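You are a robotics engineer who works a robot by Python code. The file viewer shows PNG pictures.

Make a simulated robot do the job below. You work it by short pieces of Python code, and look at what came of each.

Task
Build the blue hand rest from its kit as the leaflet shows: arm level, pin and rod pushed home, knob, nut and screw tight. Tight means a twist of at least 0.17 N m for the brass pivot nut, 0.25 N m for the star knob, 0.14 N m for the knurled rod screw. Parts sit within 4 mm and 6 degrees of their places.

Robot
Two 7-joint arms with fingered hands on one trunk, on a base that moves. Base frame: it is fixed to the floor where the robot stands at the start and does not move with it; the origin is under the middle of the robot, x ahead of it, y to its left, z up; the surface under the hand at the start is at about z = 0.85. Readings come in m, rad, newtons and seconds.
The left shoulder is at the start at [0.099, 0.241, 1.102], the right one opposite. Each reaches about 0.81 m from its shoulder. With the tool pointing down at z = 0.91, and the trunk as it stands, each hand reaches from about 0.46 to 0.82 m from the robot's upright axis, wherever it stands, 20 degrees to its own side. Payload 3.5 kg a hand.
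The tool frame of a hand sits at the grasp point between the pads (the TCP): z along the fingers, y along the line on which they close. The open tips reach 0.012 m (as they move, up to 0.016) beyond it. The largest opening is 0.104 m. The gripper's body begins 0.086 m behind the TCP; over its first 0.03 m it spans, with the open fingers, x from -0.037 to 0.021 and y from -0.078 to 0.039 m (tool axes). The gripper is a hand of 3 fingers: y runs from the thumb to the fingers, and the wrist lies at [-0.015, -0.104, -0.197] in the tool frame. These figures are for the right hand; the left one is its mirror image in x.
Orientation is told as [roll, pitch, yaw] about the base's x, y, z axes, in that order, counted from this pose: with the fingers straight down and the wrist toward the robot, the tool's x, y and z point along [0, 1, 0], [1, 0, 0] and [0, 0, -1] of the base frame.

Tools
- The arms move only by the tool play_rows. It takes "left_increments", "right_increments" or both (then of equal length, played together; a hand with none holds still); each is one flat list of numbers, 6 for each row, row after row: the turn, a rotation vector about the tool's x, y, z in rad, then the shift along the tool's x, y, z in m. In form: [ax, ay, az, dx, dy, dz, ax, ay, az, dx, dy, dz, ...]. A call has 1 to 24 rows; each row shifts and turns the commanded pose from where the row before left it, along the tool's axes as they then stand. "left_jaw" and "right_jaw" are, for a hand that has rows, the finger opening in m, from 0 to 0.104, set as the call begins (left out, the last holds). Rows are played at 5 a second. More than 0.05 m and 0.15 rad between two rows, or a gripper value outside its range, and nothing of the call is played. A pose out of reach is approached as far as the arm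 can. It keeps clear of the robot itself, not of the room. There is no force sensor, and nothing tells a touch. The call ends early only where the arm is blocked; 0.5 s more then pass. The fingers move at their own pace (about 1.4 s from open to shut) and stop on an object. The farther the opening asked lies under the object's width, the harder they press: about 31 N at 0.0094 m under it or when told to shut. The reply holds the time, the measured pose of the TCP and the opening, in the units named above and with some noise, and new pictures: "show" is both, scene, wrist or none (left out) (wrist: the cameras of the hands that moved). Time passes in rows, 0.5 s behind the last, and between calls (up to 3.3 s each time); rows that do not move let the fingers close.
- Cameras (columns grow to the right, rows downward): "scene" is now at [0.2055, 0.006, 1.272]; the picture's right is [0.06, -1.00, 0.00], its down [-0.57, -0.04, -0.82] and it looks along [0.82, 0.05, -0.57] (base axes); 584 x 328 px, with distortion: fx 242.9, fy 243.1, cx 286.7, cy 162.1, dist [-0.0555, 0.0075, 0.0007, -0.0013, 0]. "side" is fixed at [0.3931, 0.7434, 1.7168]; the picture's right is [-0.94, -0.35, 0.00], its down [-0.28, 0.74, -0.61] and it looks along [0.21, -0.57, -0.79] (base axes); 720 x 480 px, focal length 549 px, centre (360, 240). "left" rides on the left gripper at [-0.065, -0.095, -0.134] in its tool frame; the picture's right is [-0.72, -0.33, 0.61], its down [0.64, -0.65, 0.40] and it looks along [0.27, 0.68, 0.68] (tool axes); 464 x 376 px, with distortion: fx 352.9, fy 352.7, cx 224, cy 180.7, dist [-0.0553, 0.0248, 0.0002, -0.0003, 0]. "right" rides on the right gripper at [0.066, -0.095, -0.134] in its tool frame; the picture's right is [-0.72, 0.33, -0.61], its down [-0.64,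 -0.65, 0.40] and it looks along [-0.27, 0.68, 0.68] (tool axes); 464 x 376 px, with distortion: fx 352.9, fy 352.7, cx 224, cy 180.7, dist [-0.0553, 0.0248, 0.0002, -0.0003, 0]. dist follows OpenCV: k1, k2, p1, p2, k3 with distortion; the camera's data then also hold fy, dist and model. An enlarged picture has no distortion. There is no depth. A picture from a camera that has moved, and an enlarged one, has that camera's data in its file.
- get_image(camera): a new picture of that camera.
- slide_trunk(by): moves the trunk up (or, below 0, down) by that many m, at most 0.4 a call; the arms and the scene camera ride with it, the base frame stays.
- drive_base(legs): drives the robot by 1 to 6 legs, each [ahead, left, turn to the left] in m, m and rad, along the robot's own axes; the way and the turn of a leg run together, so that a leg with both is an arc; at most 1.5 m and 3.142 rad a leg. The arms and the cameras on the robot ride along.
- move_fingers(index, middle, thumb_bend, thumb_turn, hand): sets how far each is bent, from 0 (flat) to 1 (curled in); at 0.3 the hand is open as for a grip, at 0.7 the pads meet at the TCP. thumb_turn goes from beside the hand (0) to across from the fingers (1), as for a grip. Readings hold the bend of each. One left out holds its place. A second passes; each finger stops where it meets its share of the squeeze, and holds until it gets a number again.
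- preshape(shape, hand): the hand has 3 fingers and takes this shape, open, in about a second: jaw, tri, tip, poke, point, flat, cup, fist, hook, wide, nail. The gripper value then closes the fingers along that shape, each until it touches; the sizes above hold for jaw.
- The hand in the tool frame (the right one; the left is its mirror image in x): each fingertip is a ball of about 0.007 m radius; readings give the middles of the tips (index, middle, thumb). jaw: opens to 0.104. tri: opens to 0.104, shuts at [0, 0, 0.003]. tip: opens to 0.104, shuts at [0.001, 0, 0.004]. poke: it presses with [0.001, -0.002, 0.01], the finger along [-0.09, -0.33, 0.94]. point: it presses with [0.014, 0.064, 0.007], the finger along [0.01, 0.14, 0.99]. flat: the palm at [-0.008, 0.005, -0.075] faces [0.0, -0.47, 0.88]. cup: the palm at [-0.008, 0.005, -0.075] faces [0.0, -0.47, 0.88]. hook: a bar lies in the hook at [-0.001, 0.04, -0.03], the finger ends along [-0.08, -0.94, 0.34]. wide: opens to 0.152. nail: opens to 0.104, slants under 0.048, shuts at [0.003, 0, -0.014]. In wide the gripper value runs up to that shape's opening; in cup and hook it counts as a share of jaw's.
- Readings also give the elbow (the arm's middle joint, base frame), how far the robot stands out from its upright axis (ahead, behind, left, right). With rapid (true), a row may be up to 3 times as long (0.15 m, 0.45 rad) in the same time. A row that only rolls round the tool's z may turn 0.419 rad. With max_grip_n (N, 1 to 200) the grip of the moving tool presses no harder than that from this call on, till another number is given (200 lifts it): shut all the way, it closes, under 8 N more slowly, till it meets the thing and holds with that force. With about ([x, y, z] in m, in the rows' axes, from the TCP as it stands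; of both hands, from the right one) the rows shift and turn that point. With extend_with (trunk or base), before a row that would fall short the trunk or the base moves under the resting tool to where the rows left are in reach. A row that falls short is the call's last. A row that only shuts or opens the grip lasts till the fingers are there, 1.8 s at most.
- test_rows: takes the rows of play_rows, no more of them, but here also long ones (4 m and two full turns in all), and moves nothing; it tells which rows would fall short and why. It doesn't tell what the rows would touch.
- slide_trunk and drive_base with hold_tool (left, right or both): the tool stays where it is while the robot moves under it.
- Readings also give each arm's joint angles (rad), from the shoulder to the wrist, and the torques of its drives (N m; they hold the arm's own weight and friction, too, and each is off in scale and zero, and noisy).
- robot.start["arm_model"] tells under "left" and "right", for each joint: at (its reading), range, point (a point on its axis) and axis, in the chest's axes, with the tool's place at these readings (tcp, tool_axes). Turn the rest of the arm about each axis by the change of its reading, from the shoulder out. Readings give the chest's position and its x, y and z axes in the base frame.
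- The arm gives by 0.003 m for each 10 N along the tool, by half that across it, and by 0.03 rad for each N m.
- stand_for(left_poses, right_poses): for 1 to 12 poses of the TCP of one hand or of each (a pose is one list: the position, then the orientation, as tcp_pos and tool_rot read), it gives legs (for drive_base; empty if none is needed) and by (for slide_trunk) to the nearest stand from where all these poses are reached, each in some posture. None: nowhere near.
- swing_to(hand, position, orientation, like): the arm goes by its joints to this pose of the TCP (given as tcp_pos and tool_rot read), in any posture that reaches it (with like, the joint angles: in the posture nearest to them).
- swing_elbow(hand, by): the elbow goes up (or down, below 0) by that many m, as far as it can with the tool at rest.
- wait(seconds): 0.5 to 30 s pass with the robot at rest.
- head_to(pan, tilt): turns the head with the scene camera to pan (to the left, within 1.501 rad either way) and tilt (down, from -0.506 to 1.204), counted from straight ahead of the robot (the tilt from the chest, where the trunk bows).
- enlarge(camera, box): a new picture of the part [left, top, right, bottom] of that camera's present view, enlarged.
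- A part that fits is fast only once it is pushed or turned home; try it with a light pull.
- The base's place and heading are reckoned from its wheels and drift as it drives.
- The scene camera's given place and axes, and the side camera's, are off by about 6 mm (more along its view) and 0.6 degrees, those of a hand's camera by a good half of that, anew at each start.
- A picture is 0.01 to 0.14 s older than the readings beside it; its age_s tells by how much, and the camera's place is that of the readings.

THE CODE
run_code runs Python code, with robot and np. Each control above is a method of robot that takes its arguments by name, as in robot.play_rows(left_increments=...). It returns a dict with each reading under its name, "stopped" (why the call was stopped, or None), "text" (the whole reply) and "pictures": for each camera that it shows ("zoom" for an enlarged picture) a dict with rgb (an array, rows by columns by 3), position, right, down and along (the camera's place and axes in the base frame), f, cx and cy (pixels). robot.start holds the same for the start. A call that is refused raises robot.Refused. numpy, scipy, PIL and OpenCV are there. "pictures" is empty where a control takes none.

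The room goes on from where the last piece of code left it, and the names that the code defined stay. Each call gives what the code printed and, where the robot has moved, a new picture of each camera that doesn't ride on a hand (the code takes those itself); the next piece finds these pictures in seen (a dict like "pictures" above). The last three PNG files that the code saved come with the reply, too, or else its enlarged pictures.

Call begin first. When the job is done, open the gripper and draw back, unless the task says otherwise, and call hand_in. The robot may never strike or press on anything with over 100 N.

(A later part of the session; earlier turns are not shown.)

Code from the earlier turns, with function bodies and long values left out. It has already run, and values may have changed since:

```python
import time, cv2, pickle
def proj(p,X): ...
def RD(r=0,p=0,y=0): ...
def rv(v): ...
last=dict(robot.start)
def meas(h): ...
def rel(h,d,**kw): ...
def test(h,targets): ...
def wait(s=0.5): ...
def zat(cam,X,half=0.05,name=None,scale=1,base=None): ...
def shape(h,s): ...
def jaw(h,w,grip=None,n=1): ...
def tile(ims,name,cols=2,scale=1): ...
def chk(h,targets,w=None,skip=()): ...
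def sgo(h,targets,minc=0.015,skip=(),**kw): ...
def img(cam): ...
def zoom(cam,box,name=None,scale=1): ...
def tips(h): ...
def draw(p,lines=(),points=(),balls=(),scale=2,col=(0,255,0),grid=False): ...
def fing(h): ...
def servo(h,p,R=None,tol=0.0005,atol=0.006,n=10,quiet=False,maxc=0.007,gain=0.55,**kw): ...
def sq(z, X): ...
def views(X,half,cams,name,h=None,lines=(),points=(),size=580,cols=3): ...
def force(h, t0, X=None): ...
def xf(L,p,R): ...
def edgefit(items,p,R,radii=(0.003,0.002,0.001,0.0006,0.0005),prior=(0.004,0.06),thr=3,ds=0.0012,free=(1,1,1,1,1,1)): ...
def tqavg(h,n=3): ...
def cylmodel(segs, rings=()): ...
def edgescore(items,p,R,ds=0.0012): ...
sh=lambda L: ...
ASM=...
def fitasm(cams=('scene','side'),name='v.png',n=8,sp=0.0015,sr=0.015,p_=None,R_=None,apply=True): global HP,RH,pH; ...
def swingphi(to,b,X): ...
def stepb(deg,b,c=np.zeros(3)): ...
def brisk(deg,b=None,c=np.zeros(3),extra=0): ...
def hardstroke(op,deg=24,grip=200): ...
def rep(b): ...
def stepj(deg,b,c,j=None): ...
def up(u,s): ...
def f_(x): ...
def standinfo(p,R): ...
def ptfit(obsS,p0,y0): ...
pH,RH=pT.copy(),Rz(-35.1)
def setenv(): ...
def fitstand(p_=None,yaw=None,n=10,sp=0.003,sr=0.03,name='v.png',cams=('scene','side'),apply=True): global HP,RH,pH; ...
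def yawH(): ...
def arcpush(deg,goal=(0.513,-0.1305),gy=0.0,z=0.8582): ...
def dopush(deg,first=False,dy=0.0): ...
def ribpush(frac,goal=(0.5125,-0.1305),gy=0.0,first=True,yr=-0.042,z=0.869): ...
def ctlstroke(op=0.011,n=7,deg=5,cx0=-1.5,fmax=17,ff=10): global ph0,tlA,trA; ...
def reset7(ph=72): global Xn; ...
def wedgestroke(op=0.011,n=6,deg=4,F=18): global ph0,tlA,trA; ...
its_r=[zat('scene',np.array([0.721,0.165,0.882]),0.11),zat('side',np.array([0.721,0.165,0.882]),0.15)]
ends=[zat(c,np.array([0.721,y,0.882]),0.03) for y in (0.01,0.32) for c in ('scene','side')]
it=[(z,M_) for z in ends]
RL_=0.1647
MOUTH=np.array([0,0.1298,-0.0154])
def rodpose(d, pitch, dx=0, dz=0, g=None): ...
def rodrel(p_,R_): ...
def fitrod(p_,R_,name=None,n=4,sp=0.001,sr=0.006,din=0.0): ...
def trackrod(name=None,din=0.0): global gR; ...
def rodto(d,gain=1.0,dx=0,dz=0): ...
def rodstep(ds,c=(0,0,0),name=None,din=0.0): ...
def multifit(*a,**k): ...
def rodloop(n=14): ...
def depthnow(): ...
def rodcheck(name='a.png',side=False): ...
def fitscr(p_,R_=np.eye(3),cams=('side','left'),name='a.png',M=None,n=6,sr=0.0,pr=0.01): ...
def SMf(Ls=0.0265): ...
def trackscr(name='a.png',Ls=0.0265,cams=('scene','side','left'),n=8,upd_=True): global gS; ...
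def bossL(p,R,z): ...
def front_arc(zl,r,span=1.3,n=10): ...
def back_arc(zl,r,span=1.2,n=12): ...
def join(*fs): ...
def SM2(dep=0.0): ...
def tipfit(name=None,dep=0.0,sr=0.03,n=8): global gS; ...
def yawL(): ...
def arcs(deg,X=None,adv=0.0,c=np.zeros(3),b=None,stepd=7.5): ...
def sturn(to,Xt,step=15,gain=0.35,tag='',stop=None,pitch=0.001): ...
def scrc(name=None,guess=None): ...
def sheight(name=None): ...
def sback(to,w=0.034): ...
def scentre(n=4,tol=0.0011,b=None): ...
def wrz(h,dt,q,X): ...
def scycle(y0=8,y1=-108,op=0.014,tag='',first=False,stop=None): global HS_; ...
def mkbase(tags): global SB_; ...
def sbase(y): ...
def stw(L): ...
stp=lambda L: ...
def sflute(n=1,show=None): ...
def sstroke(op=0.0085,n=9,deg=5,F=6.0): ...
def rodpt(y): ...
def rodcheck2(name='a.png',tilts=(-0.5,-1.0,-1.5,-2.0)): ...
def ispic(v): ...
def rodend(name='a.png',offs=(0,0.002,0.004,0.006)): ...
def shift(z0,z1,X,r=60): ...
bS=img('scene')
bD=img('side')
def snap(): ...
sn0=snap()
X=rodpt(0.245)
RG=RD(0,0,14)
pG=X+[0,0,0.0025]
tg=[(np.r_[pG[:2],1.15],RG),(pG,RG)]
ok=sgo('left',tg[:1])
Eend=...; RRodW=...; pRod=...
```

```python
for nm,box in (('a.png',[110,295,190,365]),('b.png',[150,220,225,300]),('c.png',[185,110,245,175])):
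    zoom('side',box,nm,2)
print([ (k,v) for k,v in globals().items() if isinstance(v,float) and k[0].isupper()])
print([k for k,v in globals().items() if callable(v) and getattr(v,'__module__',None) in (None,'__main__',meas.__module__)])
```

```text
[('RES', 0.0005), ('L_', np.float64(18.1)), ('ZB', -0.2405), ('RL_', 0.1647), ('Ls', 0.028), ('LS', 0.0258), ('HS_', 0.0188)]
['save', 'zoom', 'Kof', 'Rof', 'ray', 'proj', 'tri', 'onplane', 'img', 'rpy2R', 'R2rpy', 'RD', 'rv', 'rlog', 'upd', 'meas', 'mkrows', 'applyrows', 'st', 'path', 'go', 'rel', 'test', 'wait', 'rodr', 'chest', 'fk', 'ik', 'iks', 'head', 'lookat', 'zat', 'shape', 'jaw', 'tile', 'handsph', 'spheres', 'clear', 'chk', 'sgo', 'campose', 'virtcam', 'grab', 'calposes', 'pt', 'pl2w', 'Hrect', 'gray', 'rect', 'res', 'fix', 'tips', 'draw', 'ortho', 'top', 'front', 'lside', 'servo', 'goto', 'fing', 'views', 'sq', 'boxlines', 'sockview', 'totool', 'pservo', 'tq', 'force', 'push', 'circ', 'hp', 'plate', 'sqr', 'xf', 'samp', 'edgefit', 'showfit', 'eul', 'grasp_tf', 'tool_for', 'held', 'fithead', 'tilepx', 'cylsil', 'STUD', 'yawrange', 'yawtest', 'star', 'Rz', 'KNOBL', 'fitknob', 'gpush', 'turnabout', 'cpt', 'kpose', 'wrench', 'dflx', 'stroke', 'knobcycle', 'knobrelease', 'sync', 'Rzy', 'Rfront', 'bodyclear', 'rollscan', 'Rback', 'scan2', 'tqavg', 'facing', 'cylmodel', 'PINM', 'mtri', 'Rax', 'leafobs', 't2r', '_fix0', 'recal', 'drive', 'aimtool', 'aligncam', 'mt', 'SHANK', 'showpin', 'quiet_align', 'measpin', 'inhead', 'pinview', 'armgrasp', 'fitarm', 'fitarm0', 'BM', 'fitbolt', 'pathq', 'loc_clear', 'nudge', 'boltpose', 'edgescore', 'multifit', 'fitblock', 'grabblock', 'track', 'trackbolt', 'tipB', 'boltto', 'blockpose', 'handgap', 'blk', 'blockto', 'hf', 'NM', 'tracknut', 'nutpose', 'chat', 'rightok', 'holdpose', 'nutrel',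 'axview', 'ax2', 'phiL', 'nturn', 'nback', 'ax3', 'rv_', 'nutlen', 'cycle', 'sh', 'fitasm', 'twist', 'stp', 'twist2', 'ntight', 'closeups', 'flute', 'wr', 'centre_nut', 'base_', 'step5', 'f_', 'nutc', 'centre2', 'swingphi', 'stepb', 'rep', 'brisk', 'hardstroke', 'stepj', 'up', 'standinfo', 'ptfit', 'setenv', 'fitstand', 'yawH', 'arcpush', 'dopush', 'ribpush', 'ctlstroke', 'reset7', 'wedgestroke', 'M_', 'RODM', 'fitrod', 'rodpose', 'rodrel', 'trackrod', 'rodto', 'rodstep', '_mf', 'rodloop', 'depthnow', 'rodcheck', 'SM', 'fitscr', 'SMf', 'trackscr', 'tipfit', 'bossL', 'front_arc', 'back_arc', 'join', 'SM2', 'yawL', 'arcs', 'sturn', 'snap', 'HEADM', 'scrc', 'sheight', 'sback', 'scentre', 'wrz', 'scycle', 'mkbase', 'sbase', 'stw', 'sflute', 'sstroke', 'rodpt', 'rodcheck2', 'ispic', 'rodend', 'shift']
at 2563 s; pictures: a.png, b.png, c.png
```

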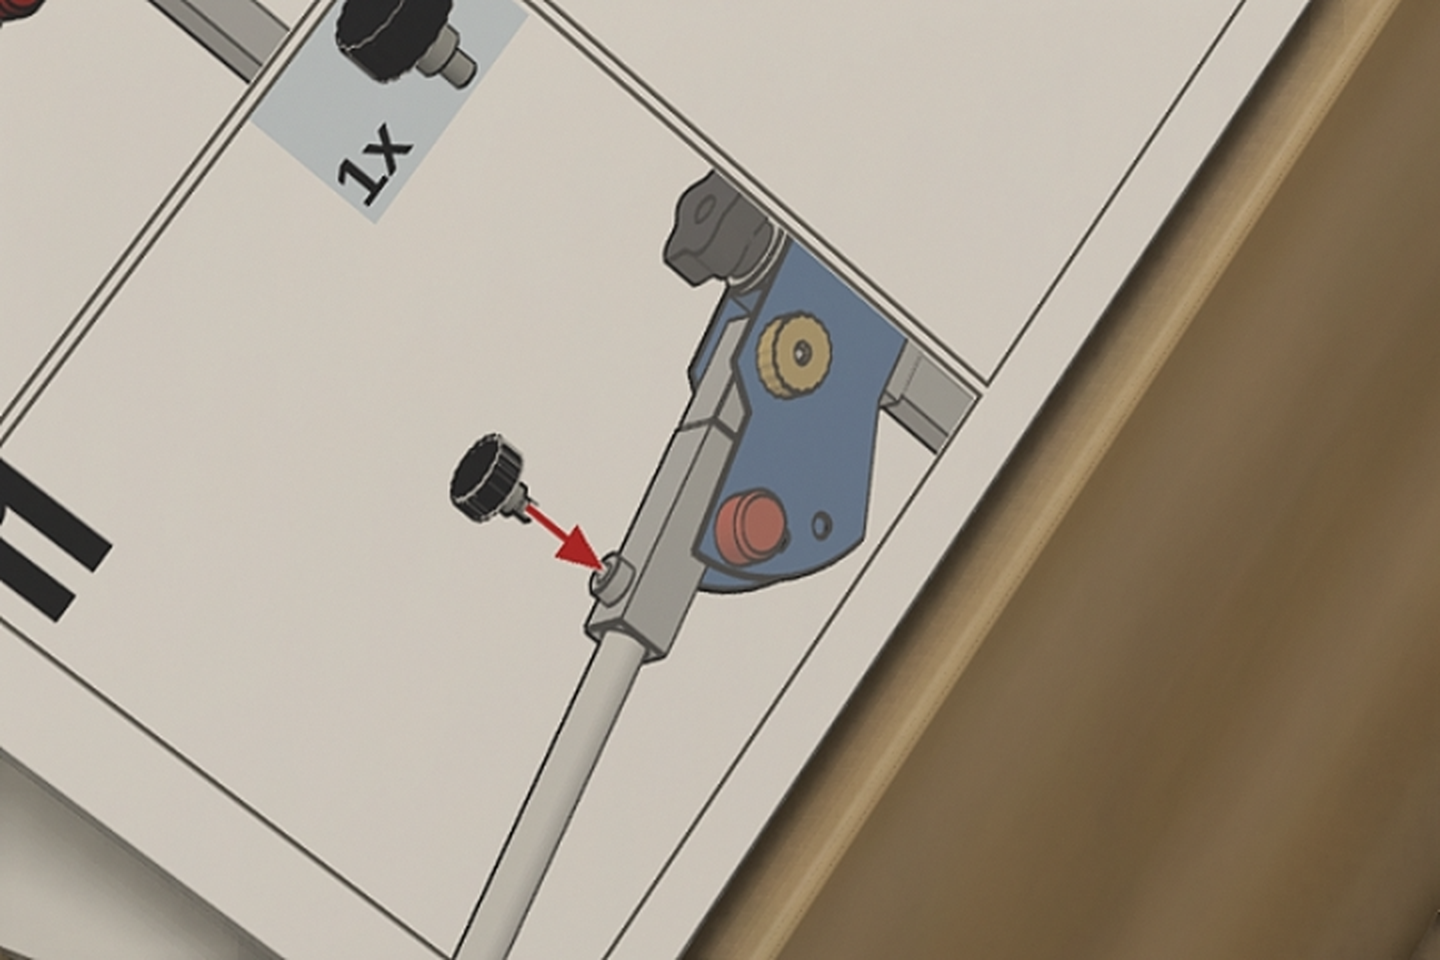

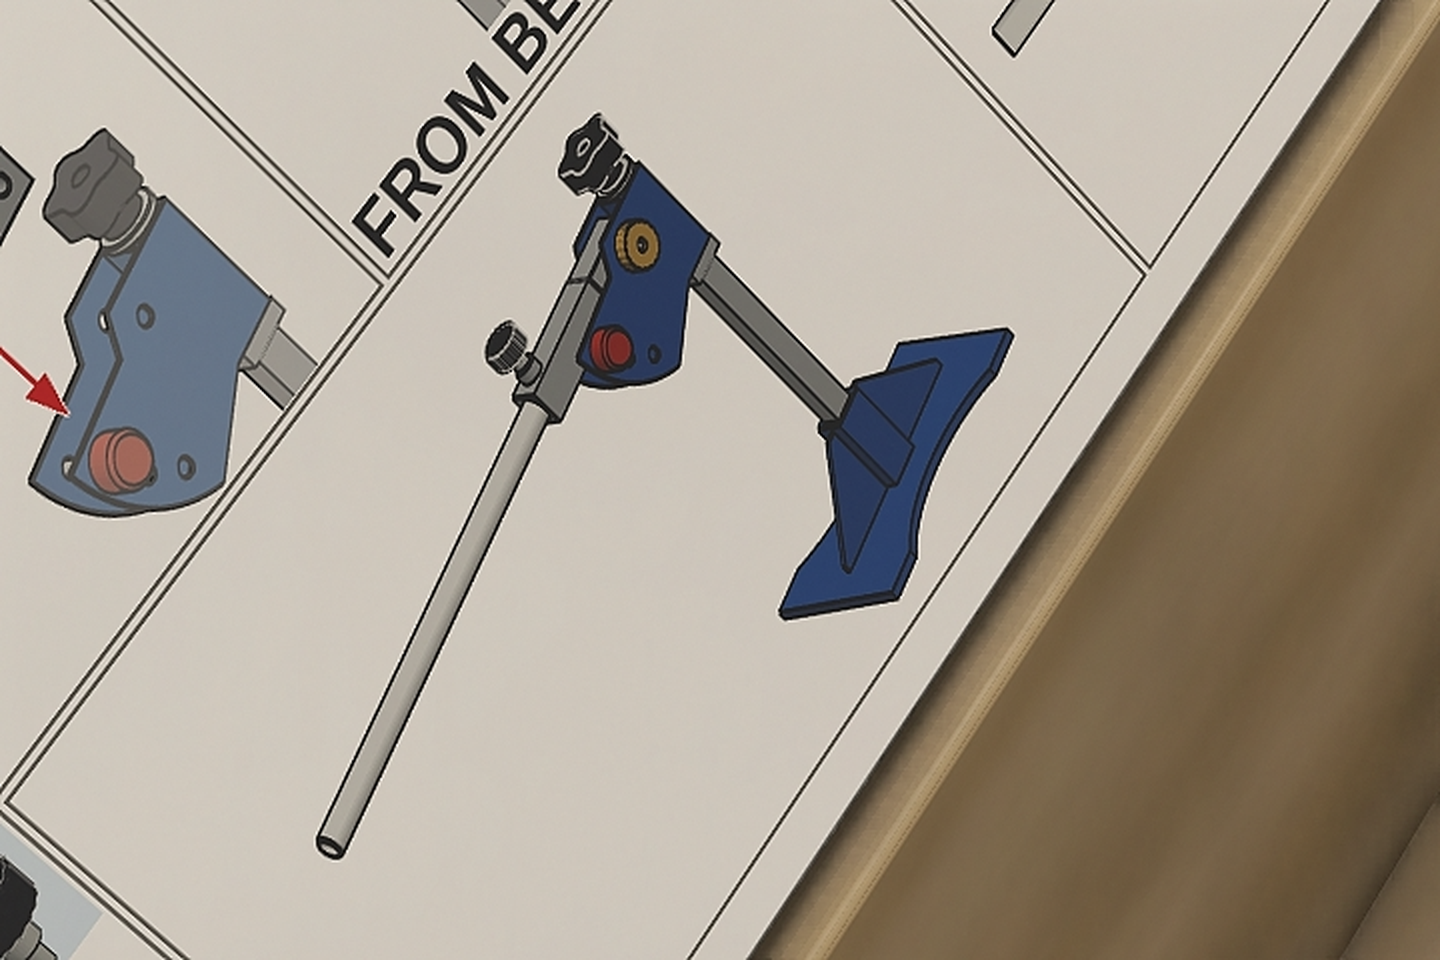

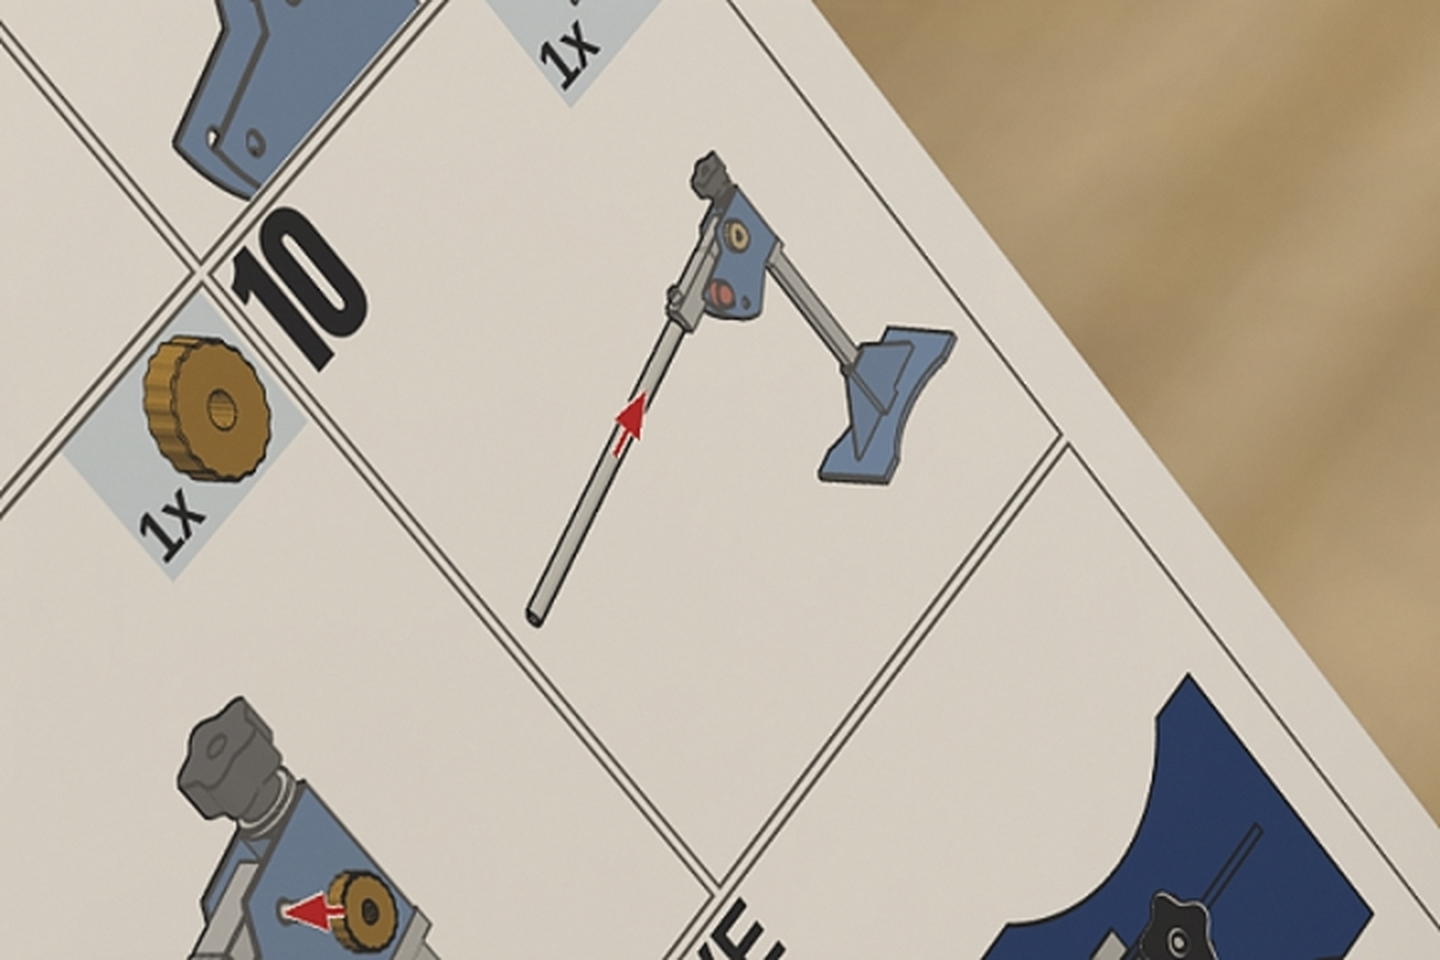

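```python
X=rodpt(0.245);yw=np.degrees(np.arctan2(-RRodW[0,2],RRodW[1,2]));RG=RD(0,0,yw);pG=X+[0,0,0.003]
sgo('left',[(pG+[0,0,0.02],RG),(pG,RG)],step=0.02)
servo('left',pG,RG,n=4)
print((tips('left')-X)@RG*1000)
Z=views(X,0.04,['scene','side','left'],'v.png',h='left',lines=[np.array([rodpt(0.15),rodpt(0.35)])])
```

```text
left pos [0.4527 0.1197 1.0766] rpy [-0.2 -0.2 13.8] err mm [0.6 0.4 0. ] deg [-0.2 -0.2 -0. ] w 0.0452 q [ 2.49  0.57 -1.74  2.02  1.54 -1.57  1.64]
left at [0.4525 0.1191 1.0771] off mm [ 0.43 -0.18  0.52] deg [-0.24 -0.24  0.09] cmd off [-0.8 -0.2 -0.3] n 3
[[ -5.7483  30.4915   0.1628]
 [ 10.251   30.1665   0.2437]
 [ -0.4371 -29.2199  -0.731 ]]
at 2566 s; pictures: scene, side, v.png
```

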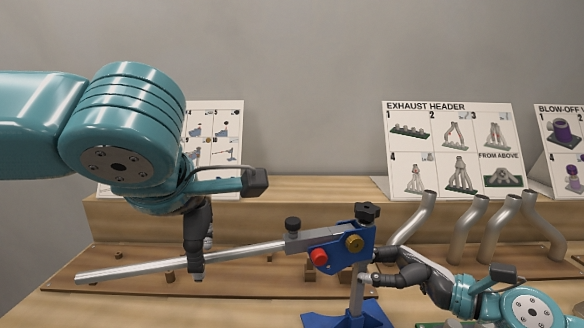

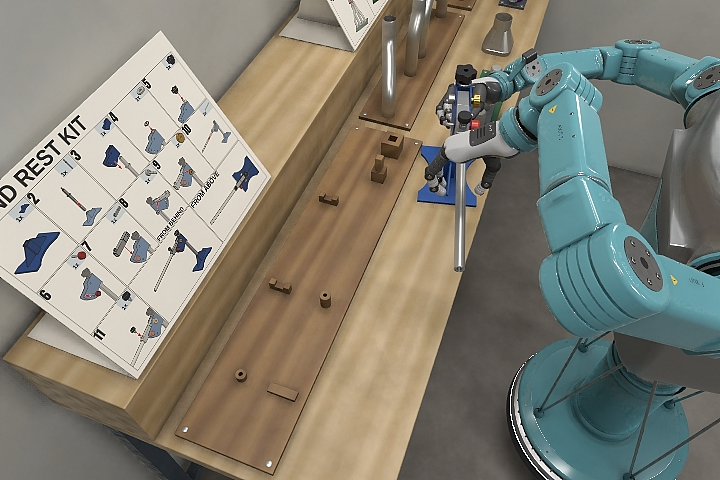

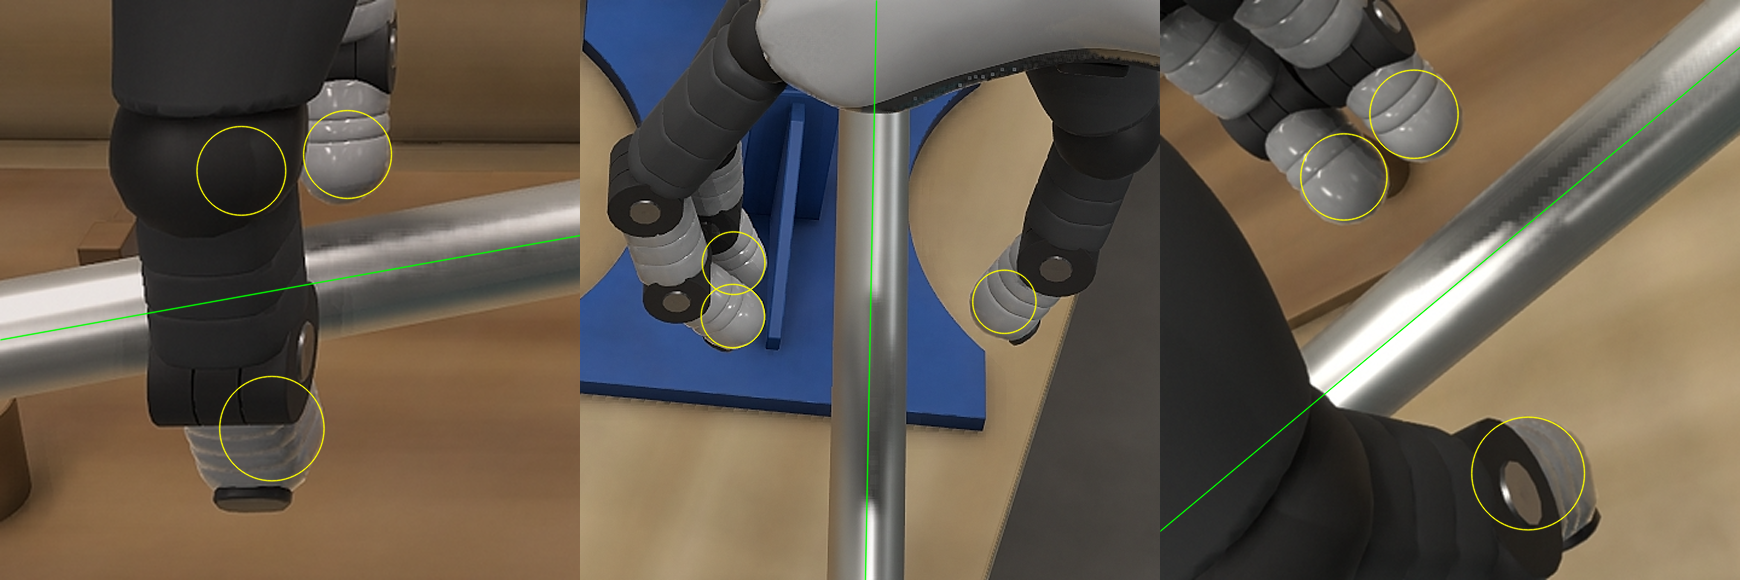

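```python
ENDS=join(cylmodel([(-0.035,-0.002,0.008)]),front_arc(-0.0008,0.008,1.0));ENDD=cylmodel([(-0.035,-0.002,0.008)],[(0,0.0071),(0,0.0060)])
def prot(name=None,guess=None,head_=True,span=(-0.003,0,0.003),cams=('scene','side')):
    global Eend,pH,RH,RRodW
    if head_:
        it=[(zat(c,pH+RH@[0,0.06,-0.03],0.07),ASM.get(c,ASM['scene'])) for c in cams]
        pH,RH,q=edgefit(it,pH,RH,radii=(0.002,0.001,0.0005),prior=(0.005,np.array([0.01,0.01,0.06])))
    M=pH+RH@MOUTH;E=Eend if guess is None else np.array(guess);d=(E-M)/np.linalg.norm(E-M)
    w=np.cross(RRodW[:,2],d);RRodW=rv(w)@RRodW
    it=[(zat('scene',E-d*0.012,0.03),ENDS),(zat('side',E-d*0.012,0.03),ENDD)];out=[]
    for o in span:
        p,R,q=edgefit(it,E+d*o,RRodW,radii=(0.003,0.0015,0.001,0.0005),prior=(0.01,0.01),free=(1,1,1,0,0,0));out.append((edgescore(it,p,R),p))
    out.sort(key=lambda o:-o[0]);Eend=out[0][1]
    if name: tile([draw(sq(z,Eend),xf(M_(Eend,RRodW,z),Eend,RRodW),scale=500/z['rgb'].shape[0]) for z,M_ in it],name,2)
    return ((Eend-M)@RH*1000).round(1),round(out[0][0]),round(yawH(),1) if False else round(float(np.degrees(np.arctan2(-RH[0,1],RH[1,1]))),1)
print(prot('a.png',span=(-0.002,0,0.002,0.004)))
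tL0=tqavg('left',2);tR0=tqavg('right',1)
jaw('left',0.008,grip=200);fing('left');print(force('left',tL0).round(1),force('right',tR0).round(1))
print(prot('b.png'))
```

```text
(array([ -1.8, 271.6,  -6.7]), 129, 13.4)
left w 0.0114 tips [ -5.1  11.3   4.4  10.7  12.    3.8   0.  -13.1   2.2] bend [0.67, 0.67, 0.64, 1.0]
[-0.   0.1 -0.2] [-0.3 -0.6  0. ]
(array([ -1.6, 271.9,  -6.3]), 128, 13.5)
at 2569 s; pictures: scene, side, a.png, b.png
```

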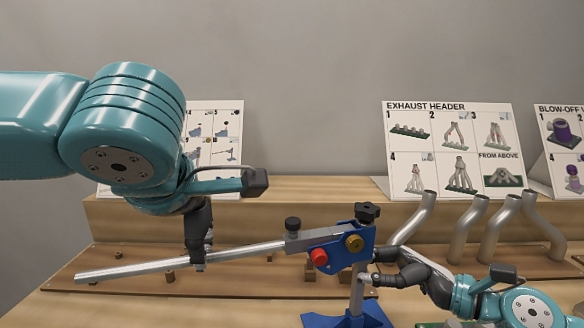

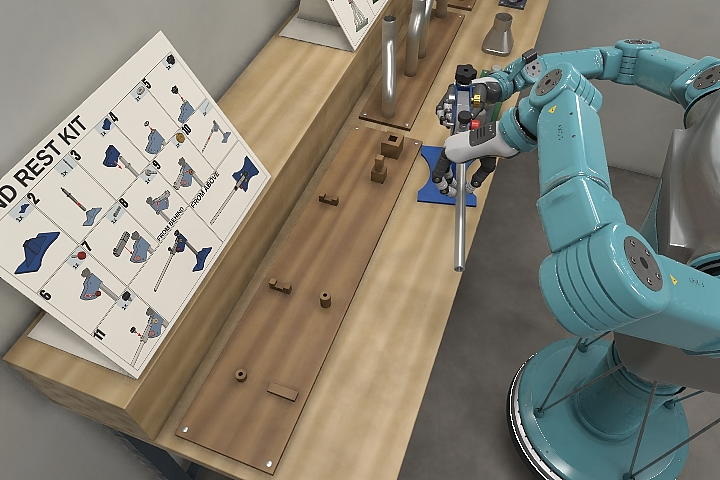

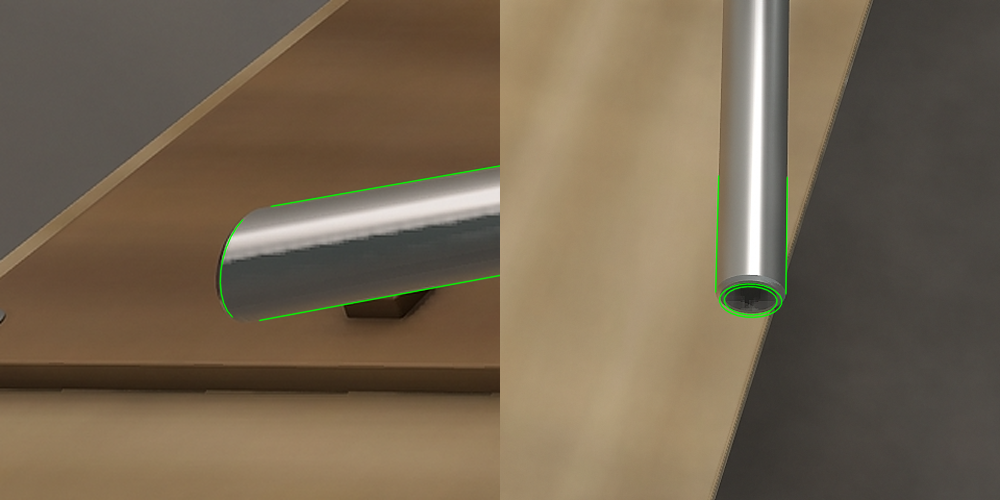

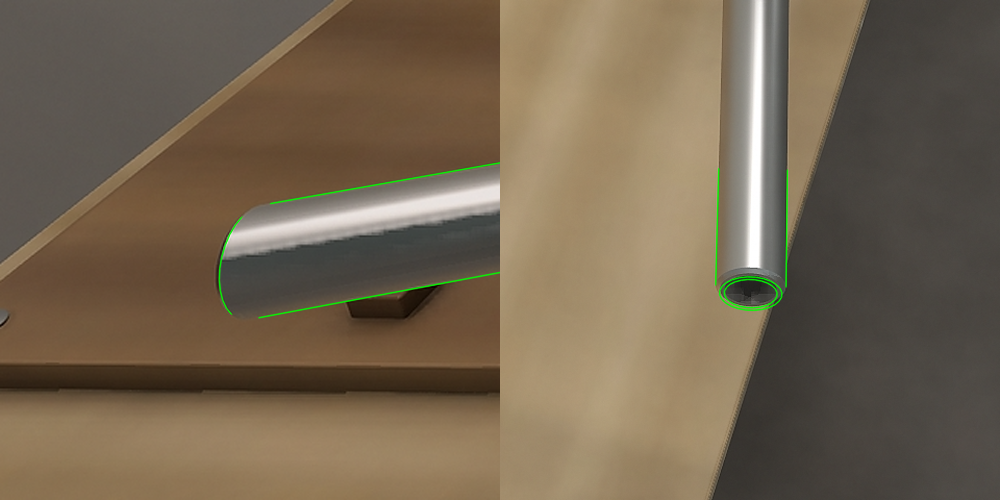

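```python
def rrep(tag=''):
    global Eend,lastL
    p=meas('left')[0];g=Eend+(p-lastL);lastL=p
    r=prot(guess=g,span=(-0.0015,0.0015));f=np.array(last['left_fingertips'])*1000
    print(tag,'prot',r[0],r[1],'yaw',r[2],'pH',(pH*1000).round(1),'tilt %.2f'%np.degrees(RH[2,1]),'FL',(force('left',tL0)@RH).round(1),'FR',(force('right',tR0)@RH).round(1),'tips',f[:,:2].ravel().round(1))
    return r[0],force('left',tL0)@RH,force('right',tR0)@RH
lastL=meas('left')[0]
rel('left',[0,0,0.002],quiet=True,extra=1);rrep('lift')
for i in range(9):
    rel('left',-RH[:,1]*0.002,quiet=True,extra=1);e,FL,FR=rrep(str(i))
    if FL[1]>6 or abs(FR[1])>6 or abs(FL[0])>4: break
```

```text
lift prot [ -0.8 272.6  -5.6] 123 yaw 13.9 pH [ 510.6 -119.3 1095.2] tilt -0.37 FL [ 0.2  0.1 -0.5] FR [ 0.2  0.  -0. ] tips [ -5.1  11.3  11.1  11.9  -0.3 -15.9]
0 prot [ -1.7 271.   -4.6] 133 yaw 13.5 pH [ 510.1 -119.1 1095.6] tilt -0.56 FL [-0.2  0.7  0.1] FR [ 0.4  0.  -0.1] tips [ -5.1  11.3  11.1  11.9  -0.5 -14.5]
1 prot [ -2.  265.5  -8. ] 127 yaw 13.6 pH [ 510.2 -119.1 1095.5] tilt -0.53 FL [-0.1  0.9 -0.5] FR [-0.2 -0.3 -0.1] tips [ -5.1  11.3  11.1  11.9  -0.5 -14.5]
2 prot [ -2.1 263.9  -7.8] 126 yaw 13.5 pH [ 510.1 -119.  1095.6] tilt -0.60 FL [-0.1  0.6 -0.4] FR [ 0.1 -0.2  0. ] tips [ -5.1  11.3  11.1  11.9  -0.5 -14.5]
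3 prot [ -2.1 261.3  -8.1] 125 yaw 13.5 pH [ 510.  -119.  1095.6] tilt -0.60 FL [-0.4  0.8  0.3] FR [-0.3 -0.7 -0.2] tips [ -5.1  11.3  11.1  11.9  -0.5 -14.5]
4 prot [ -2.4 259.   -7.9] 124 yaw 13.4 pH [ 510.  -118.9 1095.7] tilt -0.70 FL [-0.4  0.7  0.2] FR [ 0.5 -0.  -0.3] tips [ -5.1  11.3  11.1  11.9  -0.5 -14.5]
5 prot [ -2.9 256.7  -7.3] 125 yaw 13.3 pH [ 509.8 -118.9 1095.9] tilt -0.81 FL [ 0.1  0.6 -0.6] FR [-0.8 -0.8 -0.1] tips [ -5.1  11.3  11.1  11.9  -0.5 -14.5]
6 prot [ -2.5 255.6  -7.2] 126 yaw 13.6 pH [ 510.1 -119.  1095.6] tilt -0.58 FL [ 0.8 -0.  -1.4] FR [ 0.5 -0.1 -0.3] tips [ -5.1  11.3  11.1  11.9  -0.5 -14.5]
7 prot [ -2.5 254.2  -8.1] 125 yaw 13.5 pH [ 510.1 -119.1 1095.7] tilt -0.69 FL [ 0.2  1.3 -0.5] FR [ 1.4  0.6 -0.3] tips [ -5.1  11.3  11.1  11.9  -0.5 -14.5]
8 prot [ -2.8 253.9  -8.3] 125 yaw 13.4 pH [ 510.2 -119.6 1095.7] tilt -0.61 FL [ 0.   2.9 -0.2] FR [ 0.  -1.1 -0.3] tips [ -5.1  11.3  11.1  11.9   0.6 -13.7]
at 2577 s; pictures: scene, side, 5930_zoom.png, 5932_zoom.png, 5934_zoom.png
```

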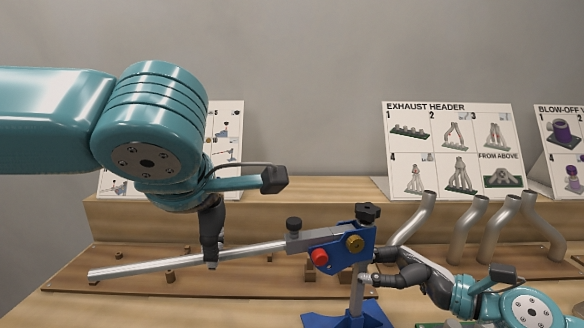

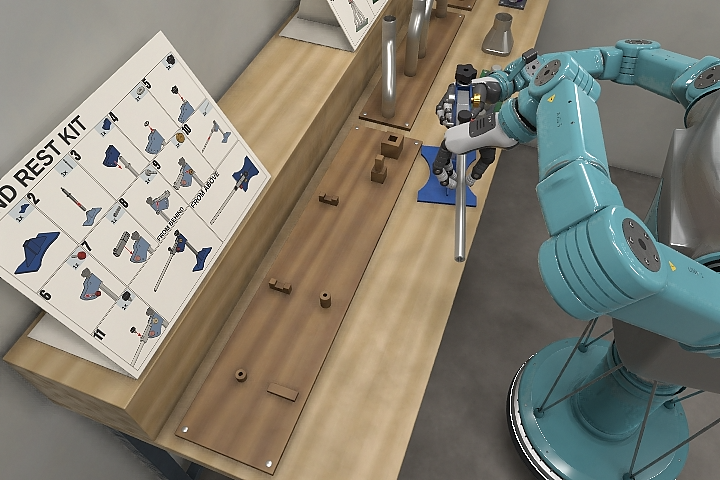

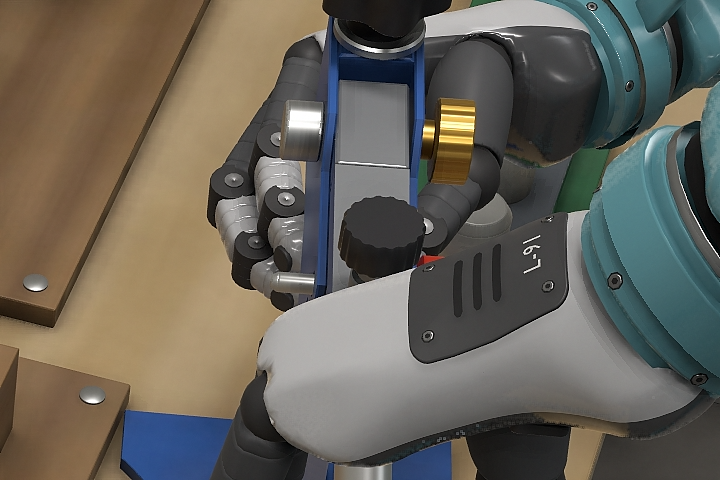

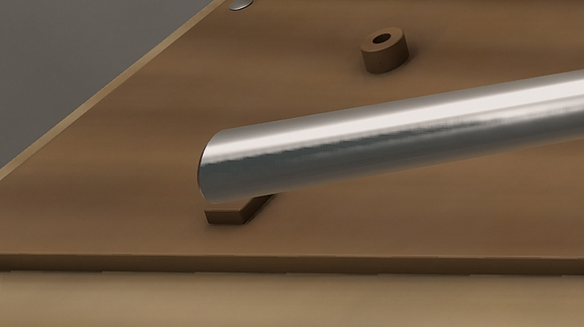

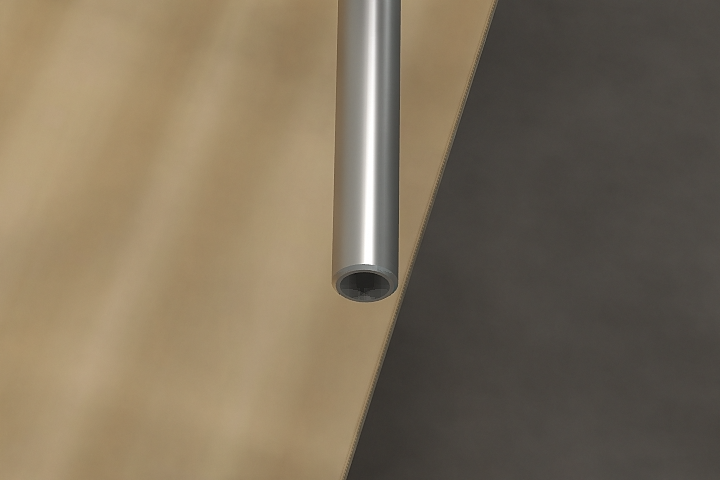

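```python
print(prot('a.png',span=(-0.003,-0.0015,0,0.0015,0.003)))
Xg=meas('left')[0]
Z=views(Xg,0.03,['scene','side','left'],'v.png',h='left')
for i in range(4):
    rel('left',-RH[:,1]*0.0012,quiet=True,extra=1);e,FL,FR=rrep(str(i))
    if FL[1]>8 or abs(FR[1])>7 or abs(FL[0])>4: break
print(prot('b.png',span=(-0.003,-0.0015,0,0.0015,0.003)))
```

```text
(array([ -2.6, 254.1,  -8.6]), 124, 13.4)
0 prot [ -2.8 253.9  -8.8] 124 yaw 13.6 pH [ 510.6 -120.5 1095.5] tilt -0.34 FL [ 0.7  3.6 -0.2] FR [ 0.7 -1.3 -0.5] tips [ -5.1  11.3  11.1  11.9   0.6 -13.7]
1 prot [ -2.9 254.   -8.3] 123 yaw 13.5 pH [ 510.6 -120.9 1095.5] tilt -0.30 FL [0.3 4.1 0.5] FR [-0.1 -2.3 -0.4] tips [ -5.1  11.3  10.7  11.7   0.5 -15.1]
2 prot [ -3.  253.9  -9.1] 126 yaw 13.4 pH [ 510.6 -121.1 1095.5] tilt -0.29 FL [0.  6.1 1.2] FR [-0.1 -2.6 -0.4] tips [ -5.1  11.5  12.2  10.1   0.9 -13.7]
3 prot [ -3.1 253.8  -9.4] 124 yaw 13.4 pH [ 510.8 -121.7 1095.6] tilt -0.12 FL [-0.   7.2  1.2] FR [-0.  -3.1 -0.4] tips [ -5.1  11.5  12.2  10.1   1.8 -14.2]
(array([ -2.8, 254. ,  -9.6]), 125, 13.5)
at 2584 s; pictures: scene, side, a.png, v.png, b.png
```

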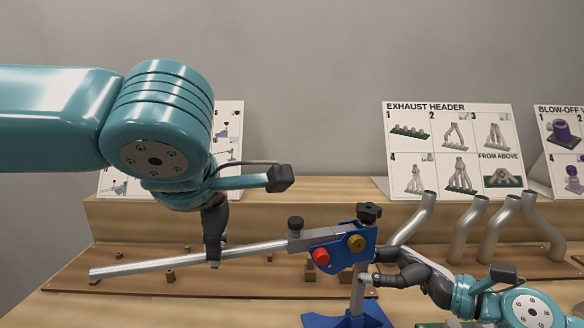

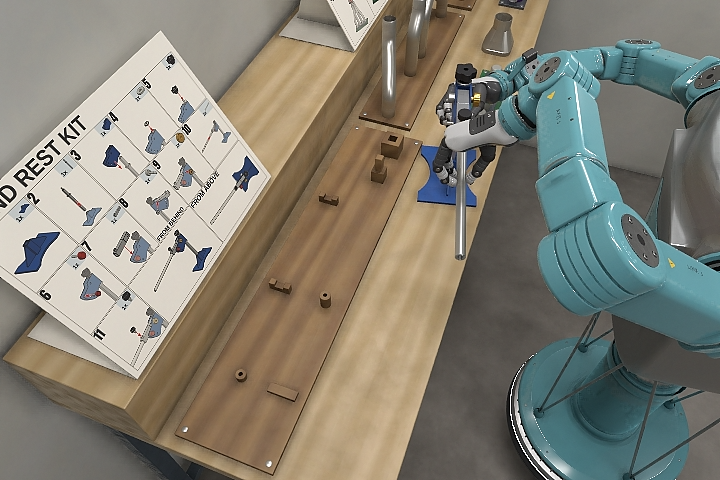

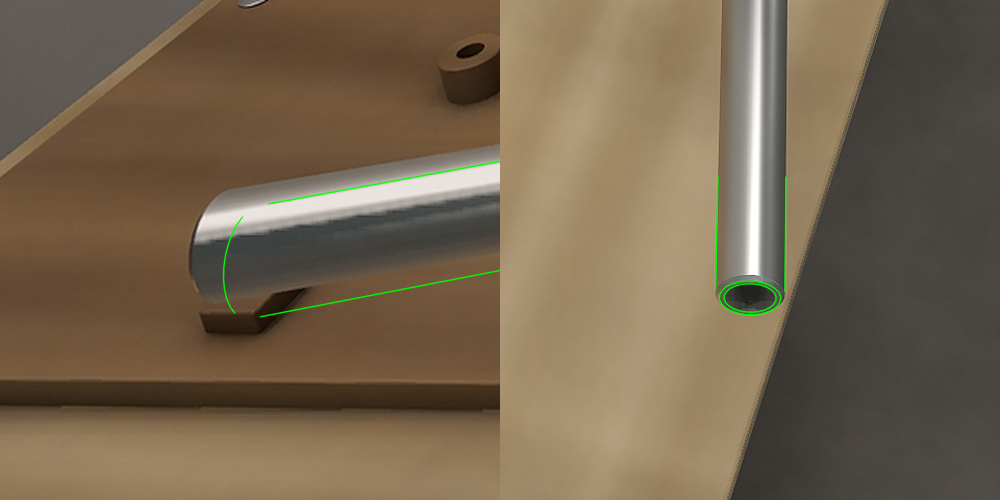

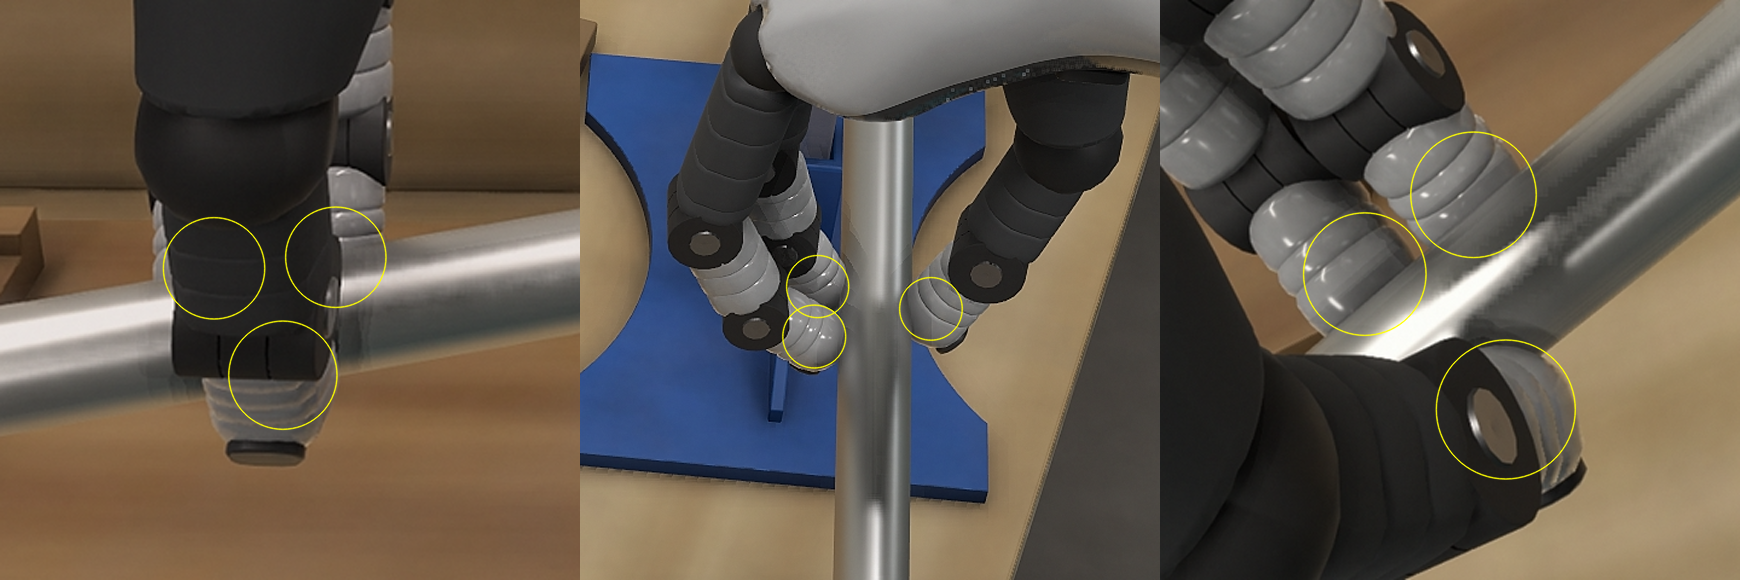

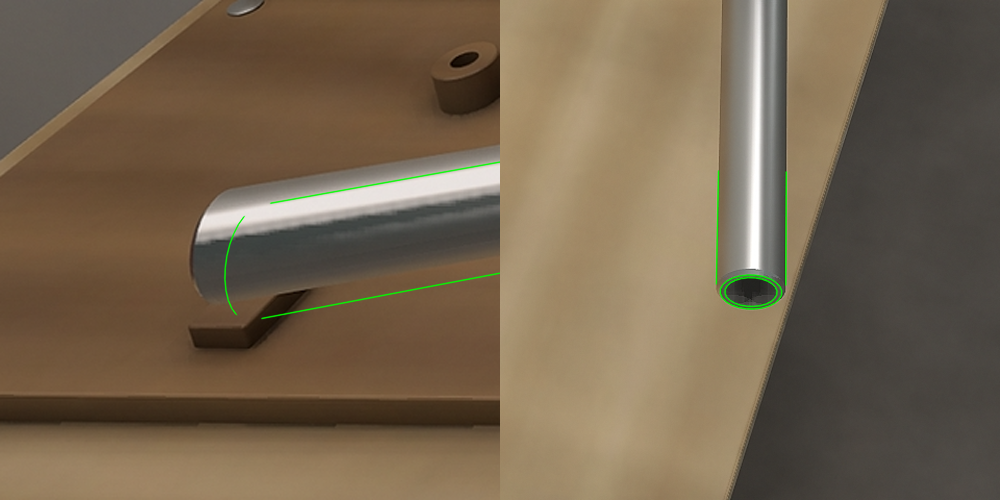

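```python
def prot(name=None,guess=None,head_=True,span=(0,),cams=('scene','side'),rays=(-0.006,-0.003,0,0.003,0.006)):
    global Eend,pH,RH,RRodW
    if head_:
        it=[(zat(c,pH+RH@[0,0.06,-0.03],0.07),ASM.get(c,ASM['scene'])) for c in cams]
        pH,RH,q=edgefit(it,pH,RH,radii=(0.002,0.001,0.0005),prior=(0.005,np.array([0.01,0.01,0.06])))
    M=pH+RH@MOUTH;E=Eend if guess is None else np.array(guess);d=(E-M)/np.linalg.norm(E-M)
    w=np.cross(RRodW[:,2],d);RRodW=rv(w)@RRodW
    it=[(zat('scene',E-d*0.012,0.03),ENDS),(zat('side',E-d*0.012,0.03),ENDD)];out=[];u=E-it[1][0]['position'];u/=np.linalg.norm(u)
    for o in span:
      for s in rays:
        p,R,q=edgefit(it,E+d*o+u*s,RRodW,radii=(0.002,0.001,0.0005),prior=(0.01,0.01),free=(1,1,1,0,0,0));out.append((edgescore(it,p,R),p))
    out.sort(key=lambda o:-o[0]);Eend=out[0][1]
    if name: tile([draw(sq(z,Eend),xf(M_(Eend,RRodW,z),Eend,RRodW),scale=500/z['rgb'].shape[0]) for z,M_ in it],name,2)
    return ((Eend-M)@RH*1000).round(1),round(out[0][0]),round(float(np.degrees(np.arctan2(-RH[0,1],RH[1,1]))),1)
print(prot('a.png'));print(prot())
for i in range(9):
    rel('left',RH[:,1]*0.0012,quiet=True,extra=1);e,FL,FR=rrep(str(i))
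    if FL[1]<-3 or e[1]>260: break
print(prot('b.png'))
```

```text
(array([ -2.4, 256.2,  -6.4]), 143, 13.5)
(array([ -2.4, 257.4,  -6.2]), 134, 13.5)
0 prot [ -2.3 256.4  -6.3] 143 yaw 13.6 pH [ 510.8 -121.5 1095.5] tilt -0.14 FL [0.4 6.5 1. ] FR [-0.3 -3.1 -0.3] tips [ -6.7  10.9  12.2  10.1   0.6 -14.3]
1 prot [ -2.4 256.4  -5.7] 140 yaw 13.5 pH [ 510.7 -121.2 1095.6] tilt -0.26 FL [-0.2  3.6  0.2] FR [-0.9 -2.7 -0. ] tips [ -6.7  10.9  10.6  10.7   0.1 -15.7]
2 prot [ -2.2 257.4  -5.2] 132 yaw 13.6 pH [ 510.6 -120.6 1095.6] tilt -0.28 FL [ 0.3  2.1 -0.7] FR [-0.2 -1.8 -0.2] tips [ -6.7  10.9  10.6  10.7   0.6 -13.8]
3 prot [ -3.  257.5  -4.5] 132 yaw 13.4 pH [ 510.4 -120.  1095.6] tilt -0.52 FL [-0.1  1.3 -0.5] FR [ 0.2 -1.3 -0.5] tips [ -6.7  10.9  10.6  10.7  -0.5 -15.3]
4 prot [ -3.  257.5  -3.8] 130 yaw 13.5 pH [ 510.2 -119.3 1095.6] tilt -0.60 FL [ 0.1 -0.4 -1.2] FR [-0.6 -0.8 -0.2] tips [ -5.   11.1  10.6  10.7  -0.6 -13.1]
5 prot [ -3.1 258.4  -3.9] 131 yaw 13.5 pH [ 510.2 -119.1 1095.6] tilt -0.64 FL [-0.  -0.5 -0.9] FR [ 1.2  0.5 -0.4] tips [ -5.   11.1  10.9  11.6  -0.6 -13.1]
6 prot [ -3.2 259.4  -3.6] 129 yaw 13.6 pH [ 510.2 -119.2 1095.5] tilt -0.60 FL [-0.1 -0.4 -0.7] FR [0.9 0.6 0. ] tips [ -5.8  11.1  11.2  11.   -0.9 -15.3]
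7 prot [ -2.5 259.3  -3.9] 140 yaw 13.6 pH [ 510.2 -119.2 1095.5] tilt -0.57 FL [ 0.3 -0.4 -1.1] FR [ 1.5  0.9 -0.1] tips [ -5.8  11.1  10.3  10.5   0.9 -14.2]
8 prot [ -2.3 260.6  -4.2] 141 yaw 13.6 pH [ 510.2 -119.1 1095.6] tilt -0.60 FL [ 0.2 -0.7 -1. ] FR [-0.2 -0.2  0.2] tips [ -4.5  10.8  10.3  10.5   0.9 -14.2]
(array([ -2.5, 261.4,  -4.1]), 133, 13.5)
at 2590 s; pictures: scene, side, a.png, b.png
```

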